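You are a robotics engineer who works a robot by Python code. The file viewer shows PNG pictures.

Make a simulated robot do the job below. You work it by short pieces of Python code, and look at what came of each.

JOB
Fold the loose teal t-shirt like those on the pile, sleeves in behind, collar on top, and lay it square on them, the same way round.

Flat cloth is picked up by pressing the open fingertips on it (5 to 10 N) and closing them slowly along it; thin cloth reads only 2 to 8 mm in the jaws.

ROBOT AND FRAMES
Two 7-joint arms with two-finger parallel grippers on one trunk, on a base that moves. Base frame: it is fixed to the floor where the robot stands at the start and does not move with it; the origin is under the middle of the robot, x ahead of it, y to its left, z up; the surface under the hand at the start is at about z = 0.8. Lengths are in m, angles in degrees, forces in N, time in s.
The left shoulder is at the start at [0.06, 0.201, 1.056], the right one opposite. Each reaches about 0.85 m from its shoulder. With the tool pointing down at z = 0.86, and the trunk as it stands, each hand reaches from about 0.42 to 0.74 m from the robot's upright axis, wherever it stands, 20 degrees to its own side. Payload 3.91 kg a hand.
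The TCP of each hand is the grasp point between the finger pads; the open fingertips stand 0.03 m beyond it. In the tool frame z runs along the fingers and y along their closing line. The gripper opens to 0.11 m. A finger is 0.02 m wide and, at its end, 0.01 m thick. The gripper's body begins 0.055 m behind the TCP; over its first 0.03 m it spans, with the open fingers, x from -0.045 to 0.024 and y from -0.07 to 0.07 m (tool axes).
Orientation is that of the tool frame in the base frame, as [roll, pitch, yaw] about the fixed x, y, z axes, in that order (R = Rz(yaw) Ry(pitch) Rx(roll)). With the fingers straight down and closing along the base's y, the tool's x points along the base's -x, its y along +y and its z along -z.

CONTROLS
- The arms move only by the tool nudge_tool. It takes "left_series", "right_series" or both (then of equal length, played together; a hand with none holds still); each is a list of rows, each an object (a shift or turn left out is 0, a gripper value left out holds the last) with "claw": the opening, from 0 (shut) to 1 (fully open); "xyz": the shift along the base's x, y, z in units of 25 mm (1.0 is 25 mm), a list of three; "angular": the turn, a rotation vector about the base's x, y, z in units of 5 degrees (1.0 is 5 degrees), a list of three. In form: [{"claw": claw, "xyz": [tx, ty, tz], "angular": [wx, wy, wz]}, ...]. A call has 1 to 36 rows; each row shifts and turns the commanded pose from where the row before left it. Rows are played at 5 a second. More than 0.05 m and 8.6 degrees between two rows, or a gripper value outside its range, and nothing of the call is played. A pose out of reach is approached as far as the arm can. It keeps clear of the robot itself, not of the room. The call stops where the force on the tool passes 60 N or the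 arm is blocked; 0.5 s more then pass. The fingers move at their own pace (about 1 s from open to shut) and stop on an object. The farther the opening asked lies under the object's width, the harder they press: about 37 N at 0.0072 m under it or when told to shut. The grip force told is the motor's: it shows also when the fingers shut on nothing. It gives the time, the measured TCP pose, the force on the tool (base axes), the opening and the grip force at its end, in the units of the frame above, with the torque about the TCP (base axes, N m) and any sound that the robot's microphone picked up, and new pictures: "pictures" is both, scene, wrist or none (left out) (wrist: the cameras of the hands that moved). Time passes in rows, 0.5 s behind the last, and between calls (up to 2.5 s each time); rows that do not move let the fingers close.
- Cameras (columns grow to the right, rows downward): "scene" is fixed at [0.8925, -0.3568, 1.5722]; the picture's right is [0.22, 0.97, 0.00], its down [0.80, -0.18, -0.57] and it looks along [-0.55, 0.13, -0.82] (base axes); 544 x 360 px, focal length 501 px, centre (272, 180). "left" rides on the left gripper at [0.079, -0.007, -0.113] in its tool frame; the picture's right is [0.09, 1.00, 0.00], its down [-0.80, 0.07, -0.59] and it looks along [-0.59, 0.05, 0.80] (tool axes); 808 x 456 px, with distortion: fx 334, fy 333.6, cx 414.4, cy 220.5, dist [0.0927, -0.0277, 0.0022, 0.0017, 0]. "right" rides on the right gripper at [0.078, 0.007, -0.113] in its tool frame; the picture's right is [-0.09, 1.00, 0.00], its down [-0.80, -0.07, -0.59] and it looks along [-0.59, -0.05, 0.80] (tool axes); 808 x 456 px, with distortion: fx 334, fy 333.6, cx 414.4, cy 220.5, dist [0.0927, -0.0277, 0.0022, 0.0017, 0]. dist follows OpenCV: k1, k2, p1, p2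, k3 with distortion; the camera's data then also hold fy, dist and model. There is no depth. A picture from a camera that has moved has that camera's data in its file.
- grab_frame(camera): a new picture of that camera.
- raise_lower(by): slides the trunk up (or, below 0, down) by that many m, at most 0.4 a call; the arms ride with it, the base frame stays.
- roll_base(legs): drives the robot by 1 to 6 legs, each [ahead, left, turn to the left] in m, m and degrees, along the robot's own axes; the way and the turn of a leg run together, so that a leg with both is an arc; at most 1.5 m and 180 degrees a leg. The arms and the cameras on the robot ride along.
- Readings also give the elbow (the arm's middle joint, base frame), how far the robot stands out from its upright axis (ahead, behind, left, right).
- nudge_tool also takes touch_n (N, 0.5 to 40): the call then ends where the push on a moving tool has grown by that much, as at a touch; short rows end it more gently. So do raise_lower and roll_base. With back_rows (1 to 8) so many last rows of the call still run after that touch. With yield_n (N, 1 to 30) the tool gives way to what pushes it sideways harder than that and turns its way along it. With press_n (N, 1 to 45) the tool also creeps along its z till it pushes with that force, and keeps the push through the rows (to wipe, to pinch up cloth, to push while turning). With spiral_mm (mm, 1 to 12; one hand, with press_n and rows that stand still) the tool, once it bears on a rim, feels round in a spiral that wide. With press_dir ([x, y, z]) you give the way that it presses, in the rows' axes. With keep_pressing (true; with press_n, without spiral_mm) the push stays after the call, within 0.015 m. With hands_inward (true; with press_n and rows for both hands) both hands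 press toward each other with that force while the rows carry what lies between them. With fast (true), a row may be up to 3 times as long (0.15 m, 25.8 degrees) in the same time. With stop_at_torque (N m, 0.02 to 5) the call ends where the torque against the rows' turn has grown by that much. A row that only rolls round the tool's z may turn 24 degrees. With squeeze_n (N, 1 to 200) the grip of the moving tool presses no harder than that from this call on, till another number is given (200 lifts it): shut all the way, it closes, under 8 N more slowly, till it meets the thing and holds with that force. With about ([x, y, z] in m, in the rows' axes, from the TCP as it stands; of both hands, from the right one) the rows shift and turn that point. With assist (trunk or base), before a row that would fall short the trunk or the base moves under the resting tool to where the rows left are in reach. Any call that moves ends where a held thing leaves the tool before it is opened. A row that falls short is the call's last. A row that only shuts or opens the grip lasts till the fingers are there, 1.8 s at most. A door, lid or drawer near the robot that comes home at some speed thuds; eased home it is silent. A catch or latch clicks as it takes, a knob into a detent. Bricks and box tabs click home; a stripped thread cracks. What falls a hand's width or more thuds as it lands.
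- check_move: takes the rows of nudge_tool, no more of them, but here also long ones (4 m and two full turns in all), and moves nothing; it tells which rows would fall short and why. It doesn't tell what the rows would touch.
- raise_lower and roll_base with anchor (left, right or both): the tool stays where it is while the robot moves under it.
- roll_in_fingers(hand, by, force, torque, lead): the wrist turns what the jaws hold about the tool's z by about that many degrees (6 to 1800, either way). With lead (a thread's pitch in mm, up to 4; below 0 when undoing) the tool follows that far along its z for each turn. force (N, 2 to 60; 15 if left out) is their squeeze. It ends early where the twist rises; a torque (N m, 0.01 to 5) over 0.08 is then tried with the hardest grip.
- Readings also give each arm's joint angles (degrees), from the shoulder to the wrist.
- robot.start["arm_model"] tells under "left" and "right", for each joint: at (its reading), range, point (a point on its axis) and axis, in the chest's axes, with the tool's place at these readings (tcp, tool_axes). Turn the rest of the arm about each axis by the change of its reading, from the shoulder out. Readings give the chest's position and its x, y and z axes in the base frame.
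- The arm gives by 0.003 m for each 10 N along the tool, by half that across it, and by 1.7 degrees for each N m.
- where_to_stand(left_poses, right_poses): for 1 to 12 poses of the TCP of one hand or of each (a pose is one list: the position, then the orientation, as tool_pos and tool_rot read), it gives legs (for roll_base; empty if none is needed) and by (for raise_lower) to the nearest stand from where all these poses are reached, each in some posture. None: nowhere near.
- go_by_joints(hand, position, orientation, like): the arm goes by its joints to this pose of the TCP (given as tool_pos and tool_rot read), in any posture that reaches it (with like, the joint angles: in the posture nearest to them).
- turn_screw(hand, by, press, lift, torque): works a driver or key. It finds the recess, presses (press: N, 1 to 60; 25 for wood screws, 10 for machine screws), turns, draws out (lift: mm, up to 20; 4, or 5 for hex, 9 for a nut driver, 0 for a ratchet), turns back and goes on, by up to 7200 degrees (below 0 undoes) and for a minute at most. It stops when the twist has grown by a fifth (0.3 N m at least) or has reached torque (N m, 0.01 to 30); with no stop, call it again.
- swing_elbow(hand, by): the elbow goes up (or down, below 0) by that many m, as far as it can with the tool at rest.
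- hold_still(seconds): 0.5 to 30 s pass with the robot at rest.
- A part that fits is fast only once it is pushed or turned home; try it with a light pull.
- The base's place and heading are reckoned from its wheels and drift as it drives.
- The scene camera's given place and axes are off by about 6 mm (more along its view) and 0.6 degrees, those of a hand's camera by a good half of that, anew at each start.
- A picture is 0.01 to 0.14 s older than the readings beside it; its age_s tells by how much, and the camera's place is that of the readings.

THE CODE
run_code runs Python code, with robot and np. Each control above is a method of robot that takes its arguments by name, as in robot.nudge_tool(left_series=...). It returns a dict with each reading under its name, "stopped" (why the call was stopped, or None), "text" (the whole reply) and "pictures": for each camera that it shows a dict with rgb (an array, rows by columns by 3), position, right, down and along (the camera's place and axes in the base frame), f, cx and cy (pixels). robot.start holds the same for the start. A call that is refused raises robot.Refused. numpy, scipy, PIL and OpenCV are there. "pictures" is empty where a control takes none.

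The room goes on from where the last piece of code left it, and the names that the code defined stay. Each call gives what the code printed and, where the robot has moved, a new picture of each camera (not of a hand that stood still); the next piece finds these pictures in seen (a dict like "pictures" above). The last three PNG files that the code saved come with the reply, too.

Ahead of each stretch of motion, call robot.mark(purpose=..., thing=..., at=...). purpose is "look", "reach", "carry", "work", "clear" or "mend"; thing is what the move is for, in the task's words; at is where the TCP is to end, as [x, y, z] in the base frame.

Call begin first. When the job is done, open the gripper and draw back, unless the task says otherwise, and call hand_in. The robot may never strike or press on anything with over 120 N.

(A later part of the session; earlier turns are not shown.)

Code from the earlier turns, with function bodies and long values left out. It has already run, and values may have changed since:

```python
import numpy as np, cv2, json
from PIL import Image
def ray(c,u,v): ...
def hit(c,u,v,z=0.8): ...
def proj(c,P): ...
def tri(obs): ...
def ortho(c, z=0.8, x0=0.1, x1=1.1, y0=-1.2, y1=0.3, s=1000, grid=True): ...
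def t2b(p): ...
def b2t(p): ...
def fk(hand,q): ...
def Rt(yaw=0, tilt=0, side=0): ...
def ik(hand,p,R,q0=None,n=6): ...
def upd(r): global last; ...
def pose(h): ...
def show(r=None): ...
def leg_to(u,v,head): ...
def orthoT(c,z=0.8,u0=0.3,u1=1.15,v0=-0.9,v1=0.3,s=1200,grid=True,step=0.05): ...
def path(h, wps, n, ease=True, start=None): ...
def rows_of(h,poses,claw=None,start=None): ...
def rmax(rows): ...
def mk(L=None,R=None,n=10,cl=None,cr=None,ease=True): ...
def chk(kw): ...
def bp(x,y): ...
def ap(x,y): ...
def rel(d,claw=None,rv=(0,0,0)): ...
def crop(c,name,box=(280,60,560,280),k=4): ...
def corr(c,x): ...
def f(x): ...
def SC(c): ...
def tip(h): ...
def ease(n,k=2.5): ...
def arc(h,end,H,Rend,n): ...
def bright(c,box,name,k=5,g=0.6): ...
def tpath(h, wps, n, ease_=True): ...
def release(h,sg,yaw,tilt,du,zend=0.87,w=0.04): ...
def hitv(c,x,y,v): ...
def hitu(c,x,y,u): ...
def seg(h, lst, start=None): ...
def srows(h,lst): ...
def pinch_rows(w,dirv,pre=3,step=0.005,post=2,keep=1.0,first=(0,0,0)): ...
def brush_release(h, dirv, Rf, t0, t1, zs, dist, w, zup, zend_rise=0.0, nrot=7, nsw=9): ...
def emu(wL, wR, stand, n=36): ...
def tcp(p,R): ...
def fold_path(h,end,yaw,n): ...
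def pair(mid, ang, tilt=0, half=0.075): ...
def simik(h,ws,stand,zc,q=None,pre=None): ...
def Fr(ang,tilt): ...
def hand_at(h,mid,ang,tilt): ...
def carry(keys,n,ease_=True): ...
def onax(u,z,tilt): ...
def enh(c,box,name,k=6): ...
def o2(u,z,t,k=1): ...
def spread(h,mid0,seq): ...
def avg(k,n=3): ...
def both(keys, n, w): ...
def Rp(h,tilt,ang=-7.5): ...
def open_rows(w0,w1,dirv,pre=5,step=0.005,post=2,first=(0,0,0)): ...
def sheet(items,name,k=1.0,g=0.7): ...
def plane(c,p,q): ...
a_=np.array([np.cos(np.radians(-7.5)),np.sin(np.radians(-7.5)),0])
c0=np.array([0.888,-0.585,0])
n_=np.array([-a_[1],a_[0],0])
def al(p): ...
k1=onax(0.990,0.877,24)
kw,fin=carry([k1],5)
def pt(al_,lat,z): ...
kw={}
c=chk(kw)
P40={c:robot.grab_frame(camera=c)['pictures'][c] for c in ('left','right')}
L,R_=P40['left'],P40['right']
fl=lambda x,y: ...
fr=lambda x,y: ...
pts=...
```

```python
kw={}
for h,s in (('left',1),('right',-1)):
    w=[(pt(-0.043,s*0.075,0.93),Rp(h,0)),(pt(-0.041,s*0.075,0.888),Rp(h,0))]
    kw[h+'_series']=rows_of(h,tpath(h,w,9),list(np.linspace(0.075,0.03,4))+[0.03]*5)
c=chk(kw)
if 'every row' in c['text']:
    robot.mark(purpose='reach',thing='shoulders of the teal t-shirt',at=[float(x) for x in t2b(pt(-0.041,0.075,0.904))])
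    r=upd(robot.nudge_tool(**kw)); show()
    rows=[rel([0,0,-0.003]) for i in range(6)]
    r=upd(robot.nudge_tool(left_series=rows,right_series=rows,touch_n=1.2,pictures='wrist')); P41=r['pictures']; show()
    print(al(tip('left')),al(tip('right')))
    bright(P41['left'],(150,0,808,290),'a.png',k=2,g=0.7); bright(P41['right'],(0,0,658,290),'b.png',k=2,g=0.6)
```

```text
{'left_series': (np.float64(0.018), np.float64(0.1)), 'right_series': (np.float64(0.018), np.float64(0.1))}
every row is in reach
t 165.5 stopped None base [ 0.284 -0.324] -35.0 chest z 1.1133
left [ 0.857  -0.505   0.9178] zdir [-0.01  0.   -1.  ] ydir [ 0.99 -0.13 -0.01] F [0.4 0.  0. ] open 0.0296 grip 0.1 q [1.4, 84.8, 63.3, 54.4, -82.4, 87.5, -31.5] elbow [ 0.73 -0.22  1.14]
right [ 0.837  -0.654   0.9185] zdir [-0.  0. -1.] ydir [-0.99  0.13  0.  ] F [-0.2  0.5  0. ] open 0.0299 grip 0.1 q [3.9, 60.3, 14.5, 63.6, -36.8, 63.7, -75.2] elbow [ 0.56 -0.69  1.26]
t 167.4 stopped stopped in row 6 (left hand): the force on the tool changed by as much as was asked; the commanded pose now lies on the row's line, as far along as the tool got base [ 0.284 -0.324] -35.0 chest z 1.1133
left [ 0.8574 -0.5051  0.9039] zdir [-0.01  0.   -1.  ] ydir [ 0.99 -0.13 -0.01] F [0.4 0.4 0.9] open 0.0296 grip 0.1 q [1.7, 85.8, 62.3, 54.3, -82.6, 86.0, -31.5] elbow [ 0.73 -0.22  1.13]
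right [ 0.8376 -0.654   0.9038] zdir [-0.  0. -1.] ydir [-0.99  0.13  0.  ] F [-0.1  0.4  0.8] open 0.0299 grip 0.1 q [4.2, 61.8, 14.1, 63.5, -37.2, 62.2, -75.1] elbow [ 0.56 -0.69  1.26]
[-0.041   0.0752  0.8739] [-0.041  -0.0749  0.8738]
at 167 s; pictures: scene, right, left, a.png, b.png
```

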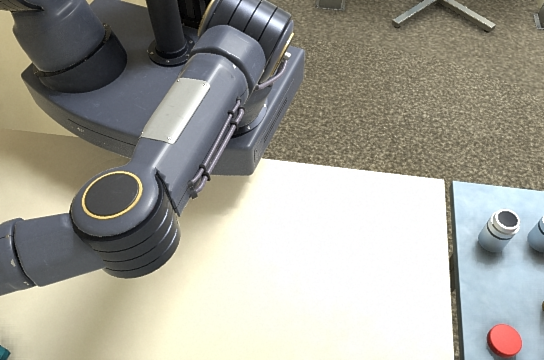

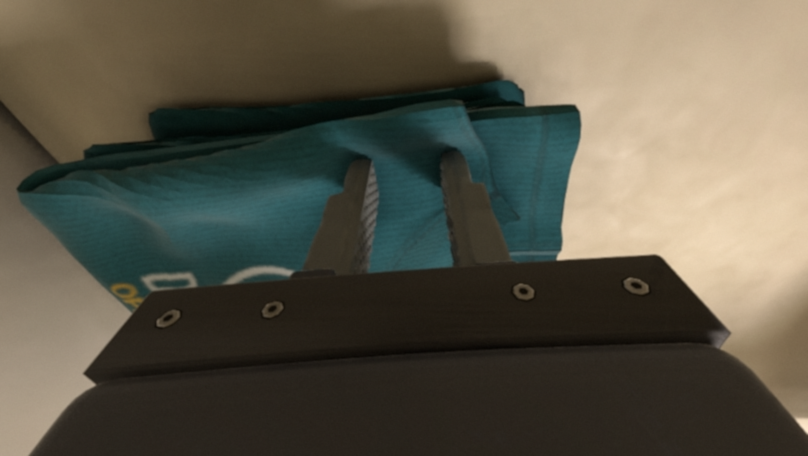

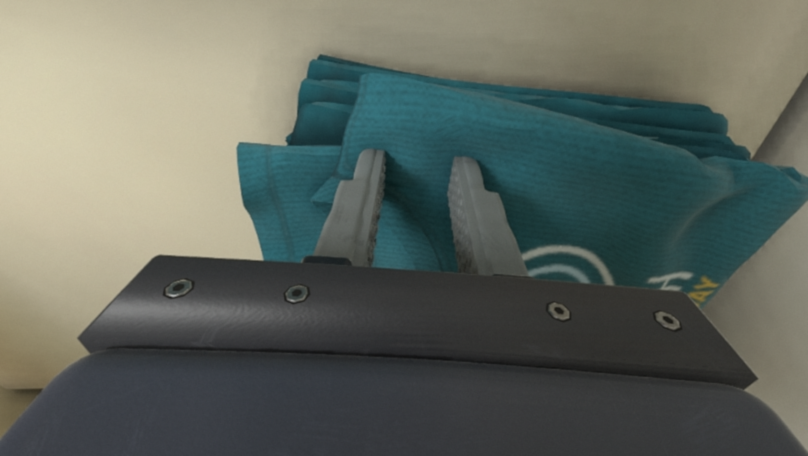

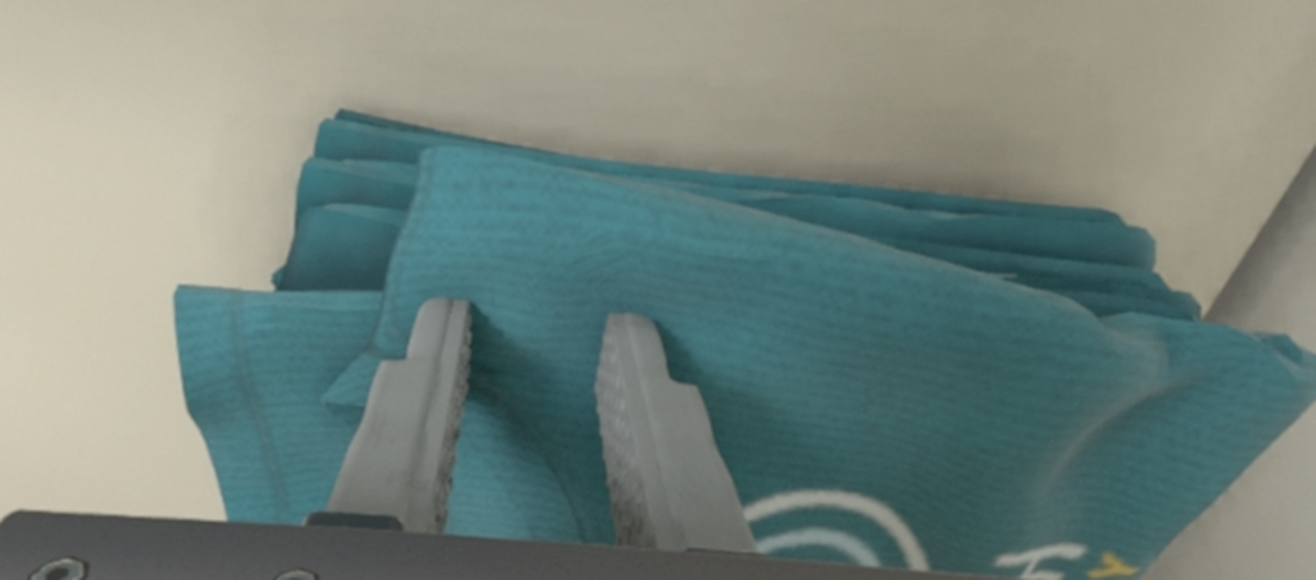

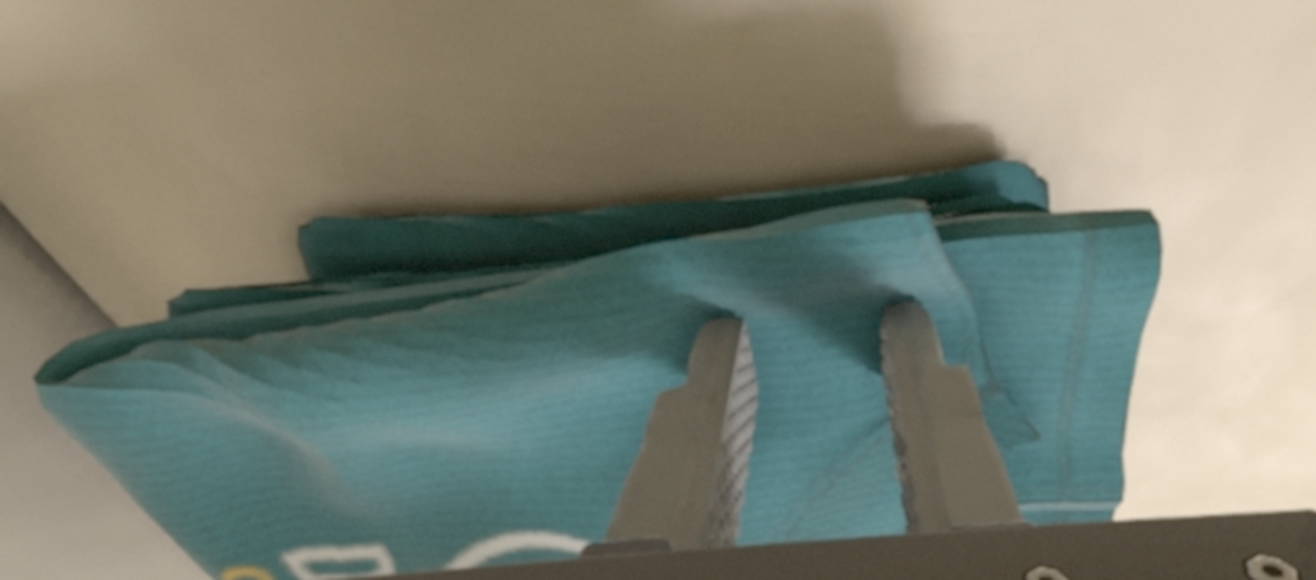

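```python
robot.mark(purpose='work',thing='collar half of the teal t-shirt',at=[float(x) for x in t2b(pt(-0.073,0.075,0.904))])
rows=[rel(-a_*0.003) for i in range(4)]
r=upd(robot.nudge_tool(left_series=rows,right_series=rows,pictures='wrist')); P42=r['pictures']; show()
print(al(tip('left')),al(tip('right')))
def cmp(Ps,z=0.868,name='c.png',s=1500):
    ims=[[orthoT(P[c],z,0.72,1.06,*vv,s,True,0.025) for c,vv in (('left',(-0.57,-0.44)),('right',(-0.73,-0.60)))] for P in Ps]
    w,h=ims[0][0].size; S=Image.new('RGB',((w+4)*2*len(Ps),h))
    for j in range(2):
        for i in range(len(Ps)): S.paste(ims[i][j],((j*len(Ps)+i)*(w+4),0))
    S.save(name)
cmp([P41,P42],s=2600)
```

```text
t 168.6 stopped None base [ 0.284 -0.324] -35.0 chest z 1.1133
left [ 0.8451 -0.5043  0.9041] zdir [-0.01  0.   -1.  ] ydir [ 0.99 -0.13 -0.01] F [ 0.9 -0.2  0.7] open 0.0296 grip 0.2 q [2.5, 84.9, 62.0, 58.2, -82.4, 85.5, -28.8] elbow [ 0.73 -0.21  1.14]
right [ 0.8253 -0.6524  0.9037] zdir [-0.  0. -1.] ydir [-0.99  0.13  0.  ] F [0.4 0.6 0.7] open 0.0299 grip 0.1 q [4.6, 59.8, 13.8, 67.6, -37.4, 60.3, -74.0] elbow [ 0.55 -0.69  1.26]
[-0.0532  0.0745  0.8741] [-0.0534 -0.0749  0.8737]
at 169 s; pictures: scene, right, left, c.png
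```

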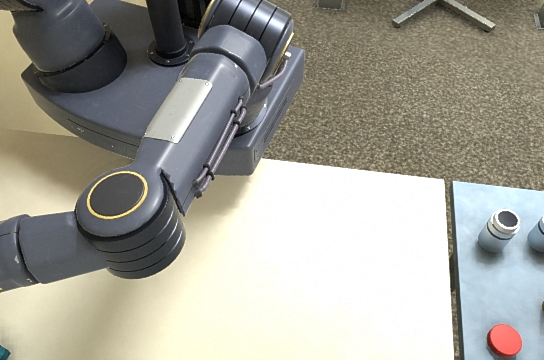

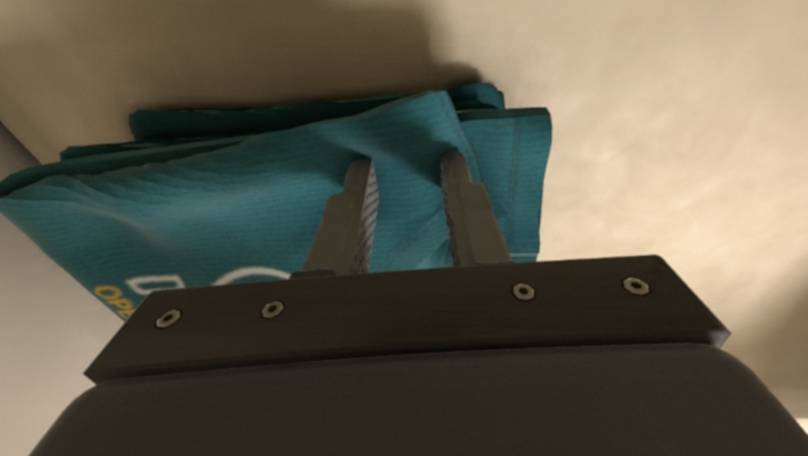

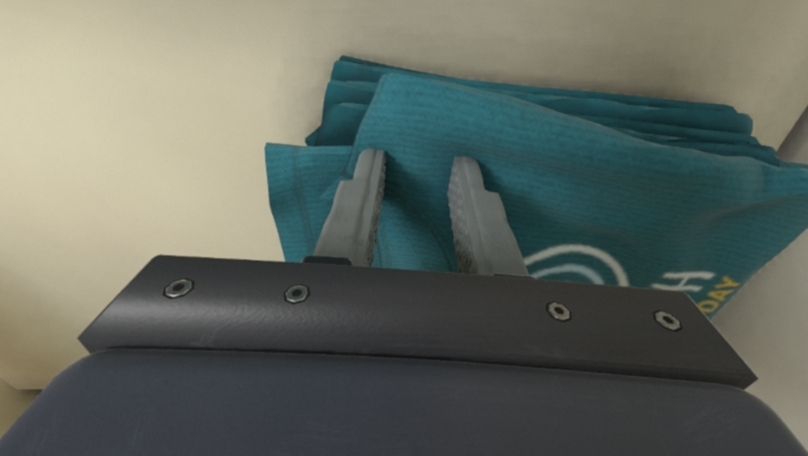

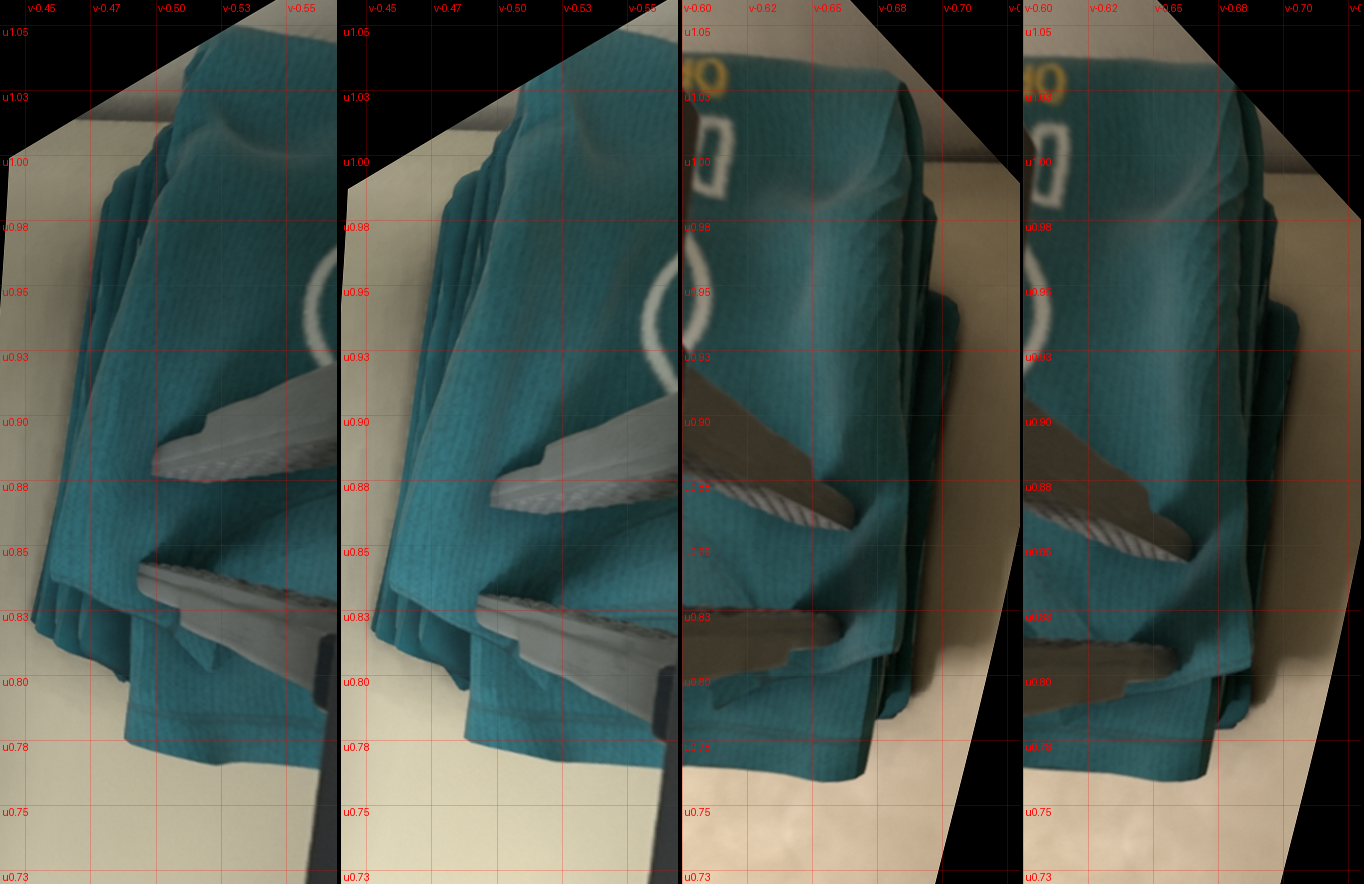

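```python
rows=[rel(-a_*0.004+np.array([0,0,-0.0004 if i<3 else 0])) for i in range(5)]
r=upd(robot.nudge_tool(left_series=rows,right_series=rows,pictures='wrist')); P43=r['pictures']; show()
print(al(tip('left')),al(tip('right')))
cmp([P41,P42,P43],s=2100)
```

```text
t 169.9 stopped None base [ 0.284 -0.324] -35.0 chest z 1.1133
left [ 0.8255 -0.501   0.9028] zdir [-0.  0. -1.] ydir [ 0.99 -0.13 -0.01] F [ 1.2 -0.3  0.6] open 0.0296 grip 0.5 q [4.0, 83.8, 61.5, 64.2, -82.1, 84.5, -24.7] elbow [ 0.73 -0.2   1.14]
right [ 0.8061 -0.6504  0.9033] zdir [ 0.  0. -1.] ydir [-0.99  0.13 -0.  ] F [0.6 0.4 0.8] open 0.0299 grip 0.3 q [5.1, 57.0, 13.4, 73.4, -37.9, 57.4, -72.3] elbow [ 0.54 -0.7   1.28]
[-0.0731  0.0752  0.8728] [-0.0727 -0.0755  0.8733]
at 170 s; pictures: scene, right, left, c.png
```

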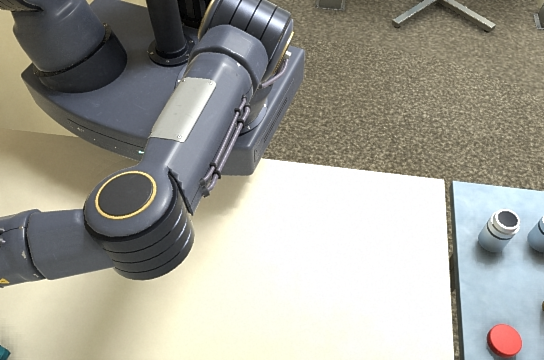

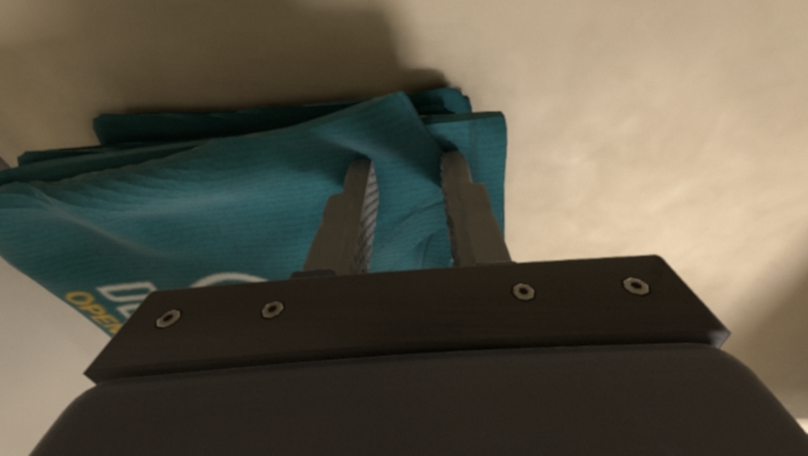

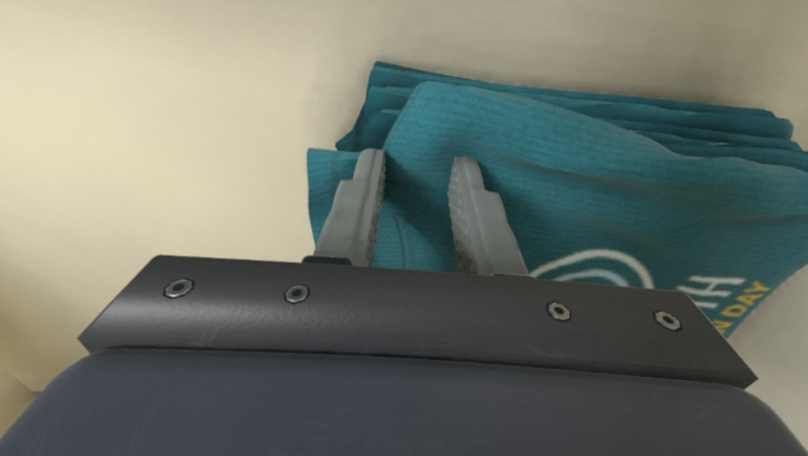

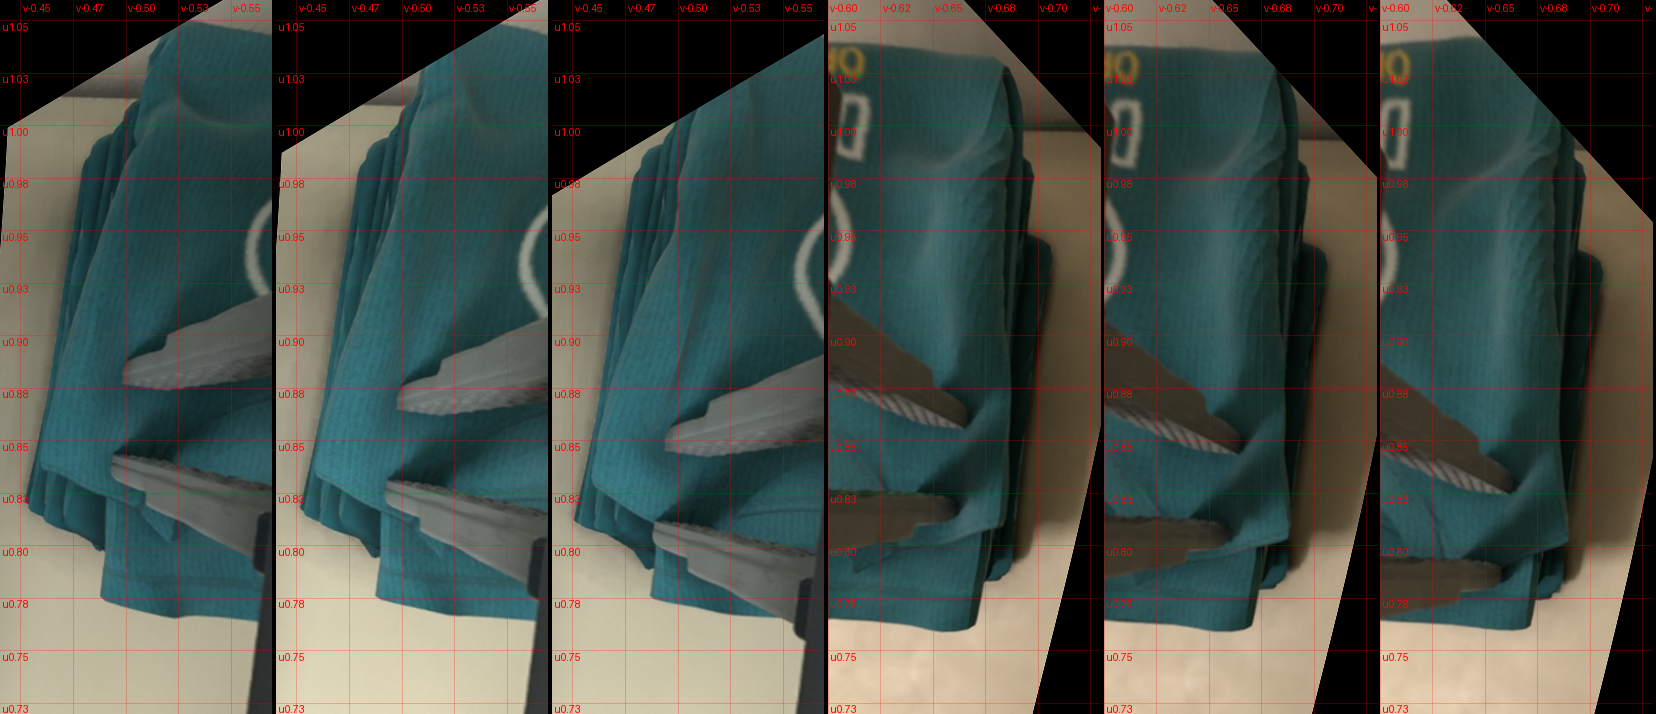

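```python
kw={}
for h,s in (('left',1),('right',-1)):
    w=[(pt(-0.076,s*0.076,0.91),Rp(h,0)),(pt(-0.12,s*0.085,0.98),Rp(h,0)),(pt(-0.17,s*0.09,1.02),Rp(h,0))]
    kw[h+'_series']=rows_of(h,tpath(h,w,11),[0.03]*3+list(np.linspace(0.04,0.11,8)))
c=chk(kw)
if 'every row' in c['text']:
    robot.mark(purpose='clear',thing='folded teal t-shirt',at=[float(x) for x in t2b(pt(-0.17,0.09,1.05))])
    r=upd(robot.nudge_tool(**kw,pictures='wrist')); P44=r['pictures']; show()
    bright(P44['left'],(400,10,808,290),'a.png',k=4,g=0.8); bright(P44['right'],(20,10,428,290),'b.png',k=4,g=0.7)
    A=orthoT(P44['left'],0.878,0.70,1.08,-0.76,-0.42,2400,True,0.05); B=orthoT(P44['right'],0.878,0.70,1.08,-0.76,-0.42,2400,True,0.05)
    S=Image.new('RGB',(A.width*2,A.height)); S.paste(A,(0,0)); S.paste(B,(A.width,0)); S.save('c.png')
```

```text
{'left_series': (np.float64(0.022), np.float64(0.2)), 'right_series': (np.float64(0.022), np.float64(0.0))}
every row is in reach
t 172.5 stopped None base [ 0.284 -0.324] -35.0 chest z 1.1137
left [ 0.7311 -0.4739  1.05  ] zdir [ 0.   -0.01 -1.  ] ydir [ 0.99 -0.14  0.01] F [ 0.2 -0.2 -0.1] open 0.1099 grip 0.0 q [5.4, 67.2, 72.5, 84.5, -71.1, 94.9, -9.9] elbow [ 0.72 -0.16  1.23]
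right [ 0.7078 -0.6518  1.0493] zdir [-0.01 -0.   -1.  ] ydir [-0.99  0.13  0.01] F [-0.5  0.6 -0.1] open 0.1099 grip 0.1 q [6.0, 30.0, 17.5, 92.4, -31.6, 66.3, -73.1] elbow [ 0.43 -0.7   1.38]
at 172 s; pictures: scene, right, left, a.png, b.png, c.png
```

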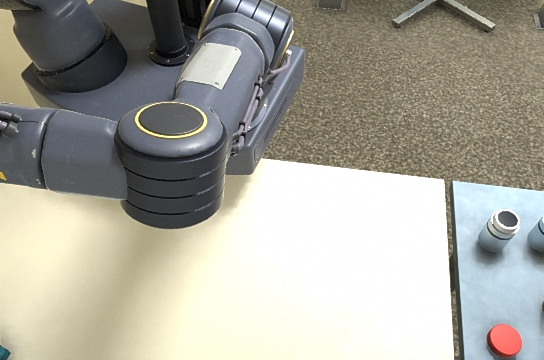

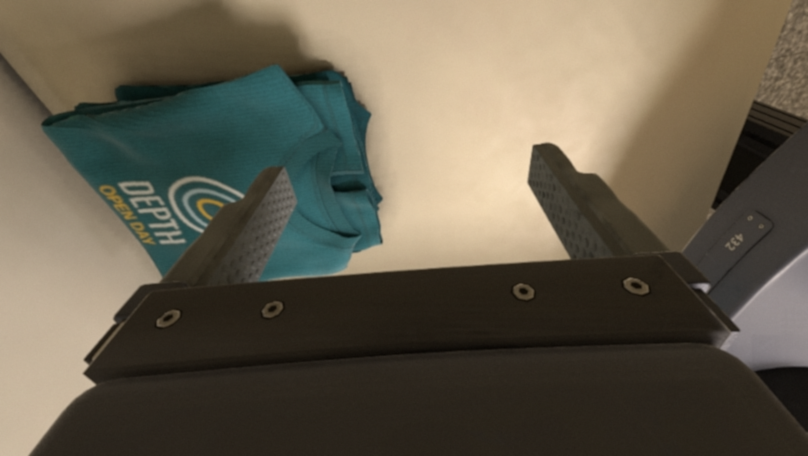

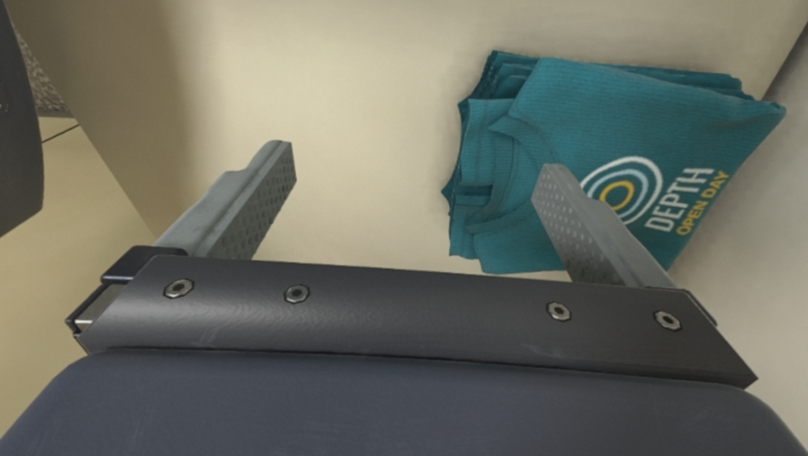

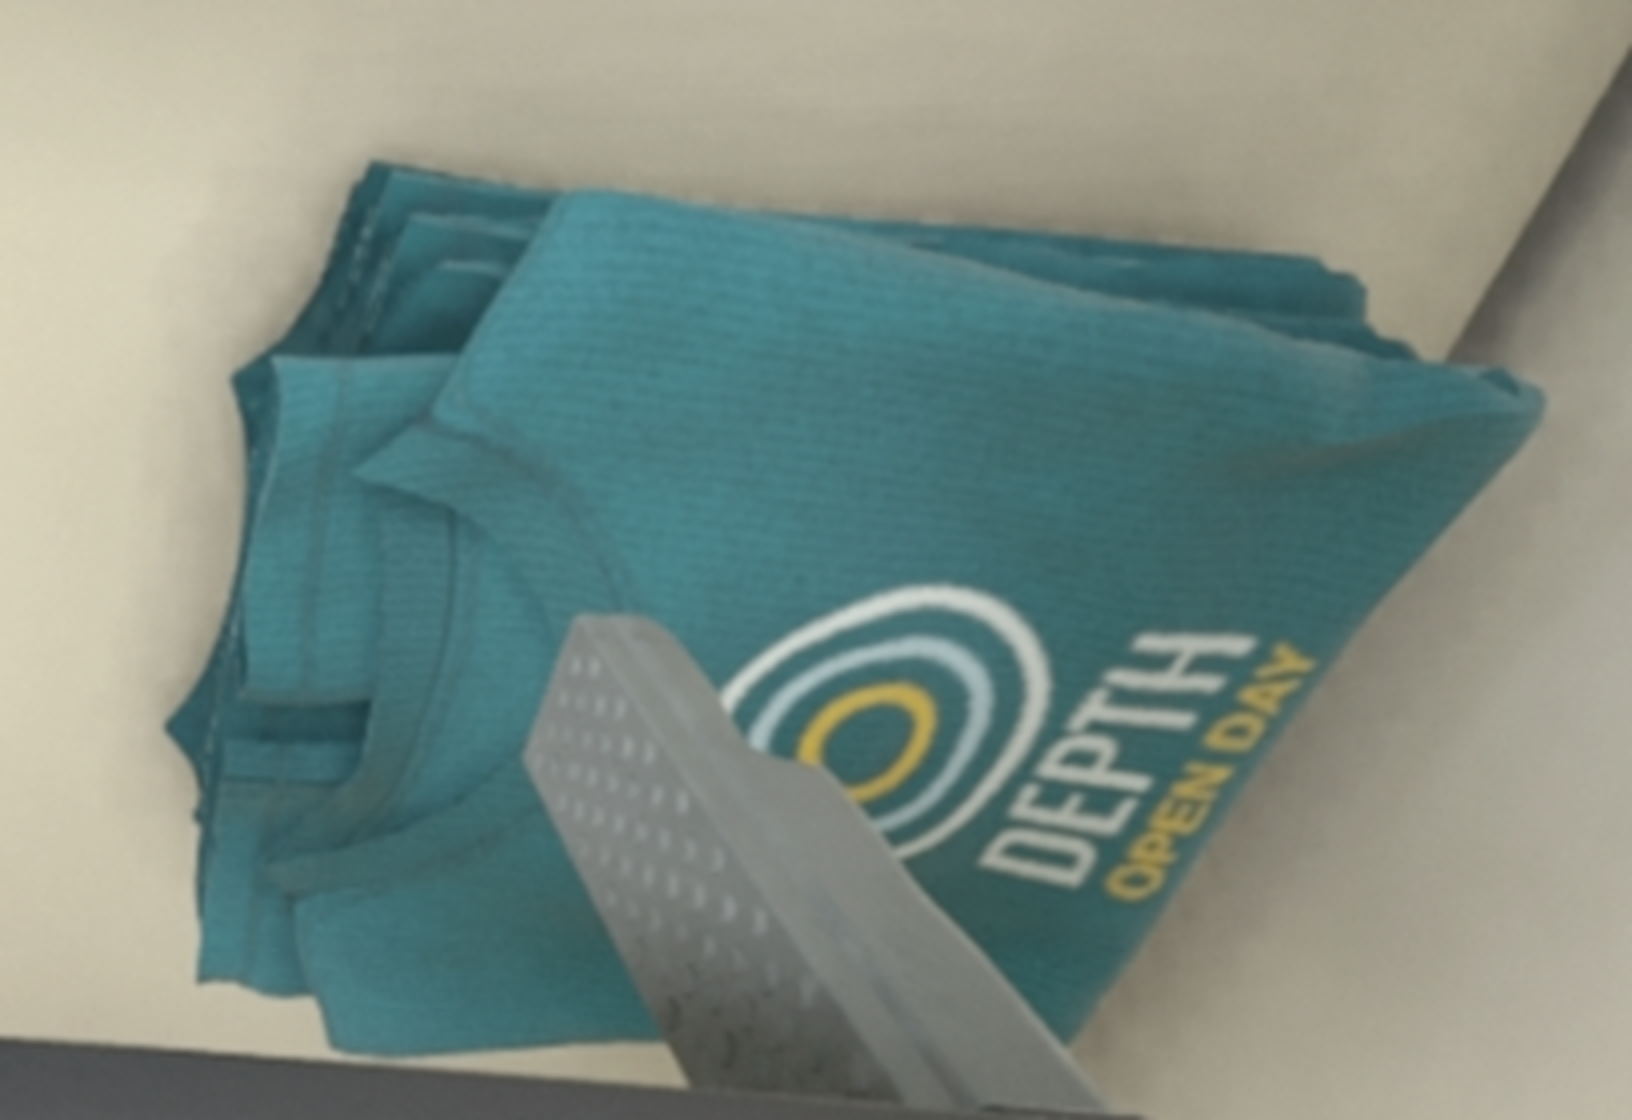

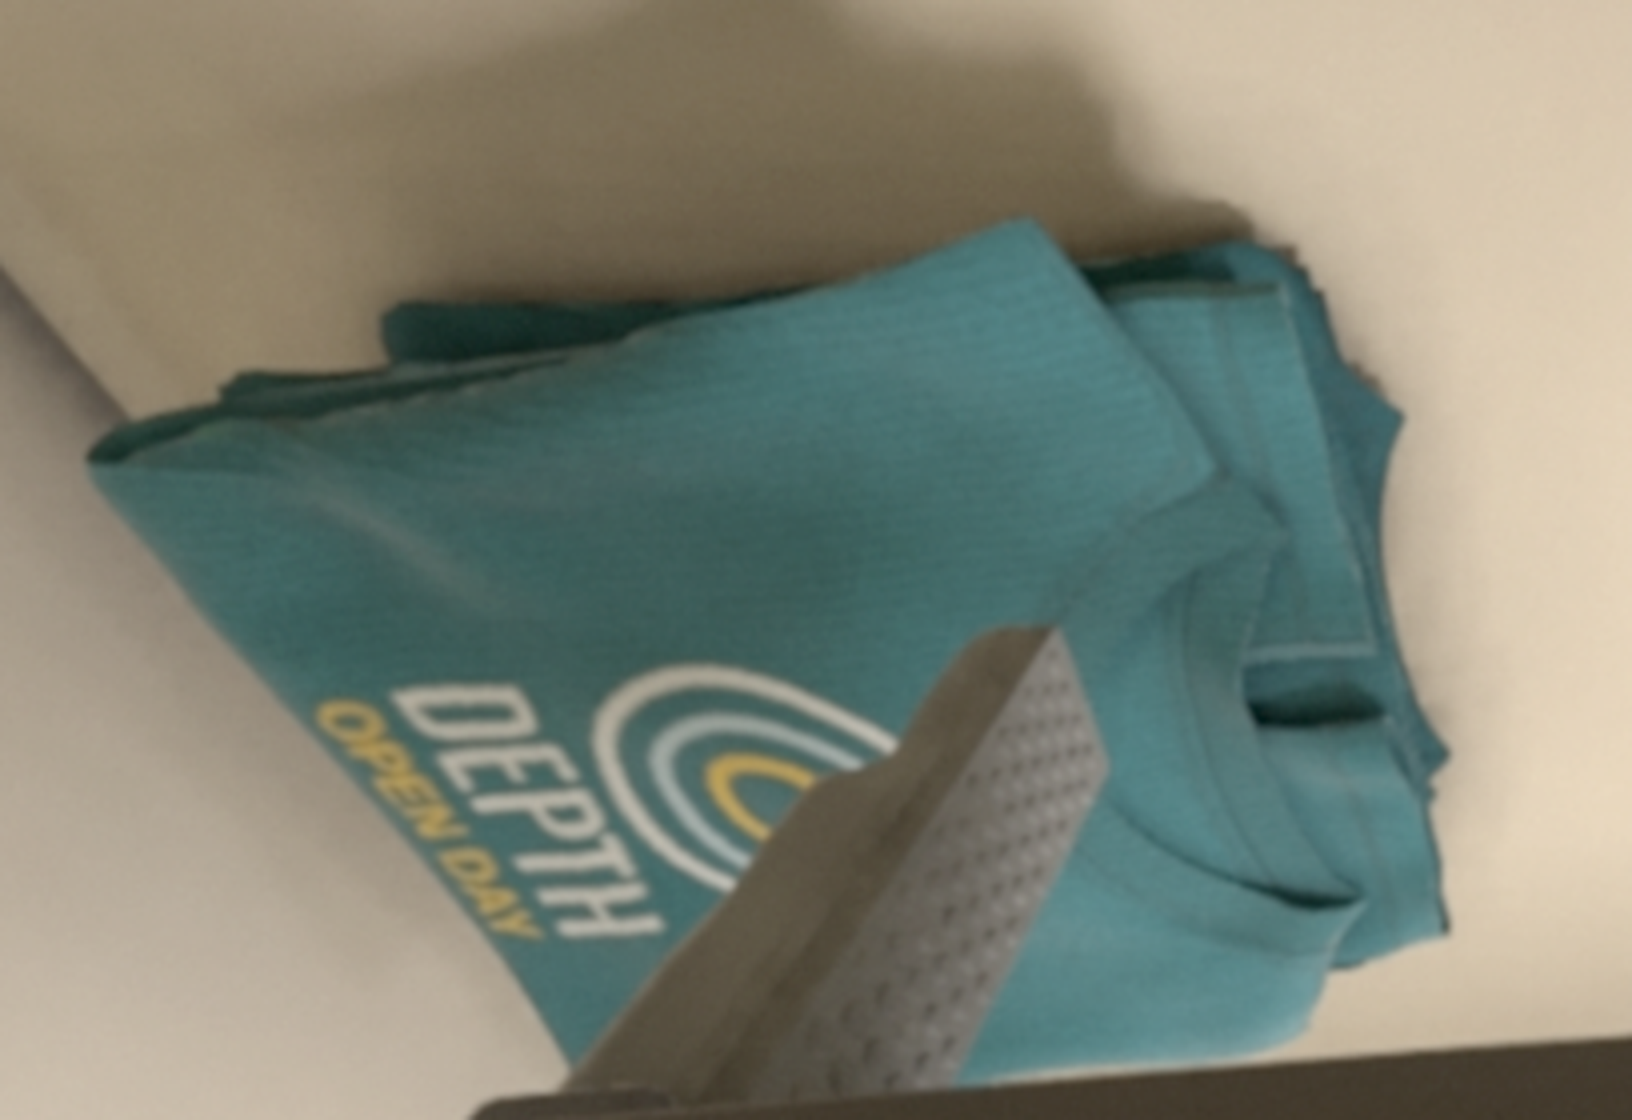

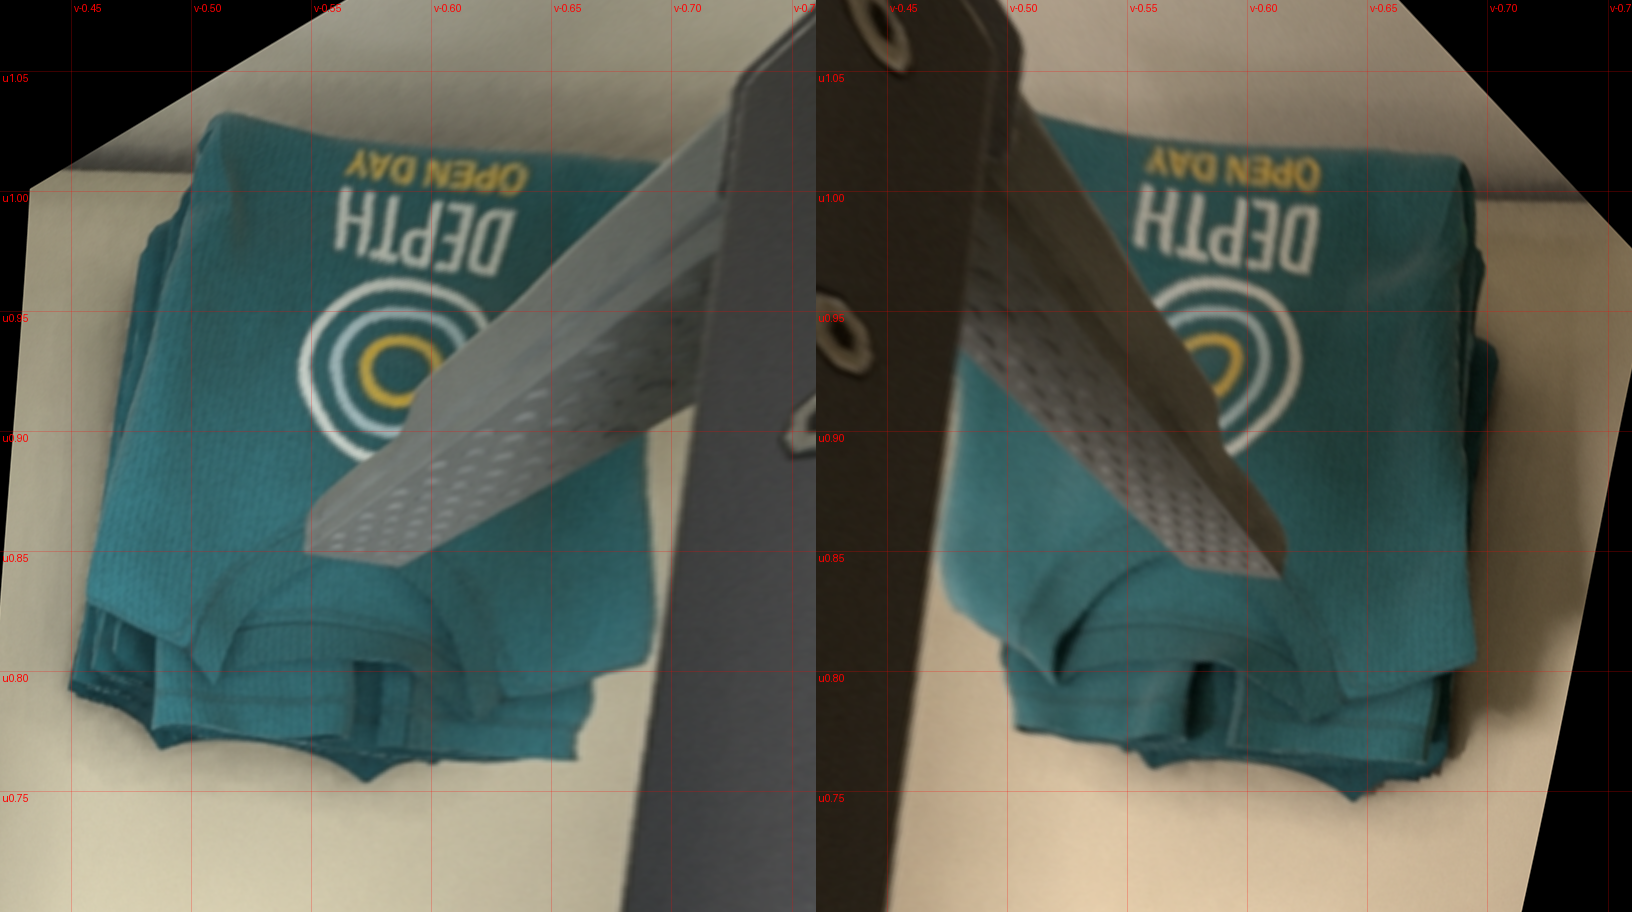

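```python
P45={c:robot.grab_frame(camera=c)['pictures'][c] for c in ('left','right')}
L,R_=P45['left'],P45['right']
print('change',[float(np.abs(cv2.GaussianBlur(P45[c]['rgb'].astype(np.float32),(0,0),1.5)-cv2.GaussianBlur(P44[c]['rgb'].astype(np.float32),(0,0),1.5))[30:270].max()) for c in ('left','right')])
fl=lambda x,y:(400+x/4,10+y/4); fr=lambda x,y:(20+x/4,10+y/4)
pts={'hem L':(fl(272,358),fr(1447,932)),'hem R':(fl(200,980),fr(1283,287)),'tip L':(fl(353,472),fr(1362,903)),'tip R':(fl(262,866),fr(1286,537)),
 'shoulder L':(fl(562,195),fr(1308,1030)),'shoulder R':(fl(332,1045),fr(1028,220)),'O':(fl(1137,880),fr(350,720)),'H':(fl(1255,636),fr(563,935)),'D':(fl(980,865),fr(520,688))}
for k,(a,b) in pts.items():
    P,e=tri([(L,*a),(R_,*b)]); print(k,al(b2t(P)),np.round(e[0],4))
print('fold L',al(b2t(hit(L,*fl(1545,400),0.885))),'fold R',al(b2t(hit(R_,*fr(88,462),0.885))))
```

```text
change [7.09576416015625, 18.942855834960938]
hem L [-0.1193  0.0807  0.8607] 0.0011
hem R [-0.1104 -0.1008  0.8661] 0.0006
tip L [-0.0986  0.0601  0.8702] 0.0007
tip R [-0.1011 -0.0501  0.8741] 0.0003
shoulder L [-0.0687  0.1165  0.8604] 0.0009
shoulder R [-0.0666 -0.1182  0.8729] 0.0008
O [ 0.1157 -0.0273  0.8856] 0.0002
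H [0.1052 0.0401 0.8832] 0.0002
D [ 0.0803 -0.0295  0.8803] 0.0006
fold L [0.1256 0.0952 0.885 ] fold R [ 0.129  -0.0887  0.885 ]
at 172 s; pictures: none, as the robot has not moved
```

Request:
hand_in()

```text
Handed in.
```

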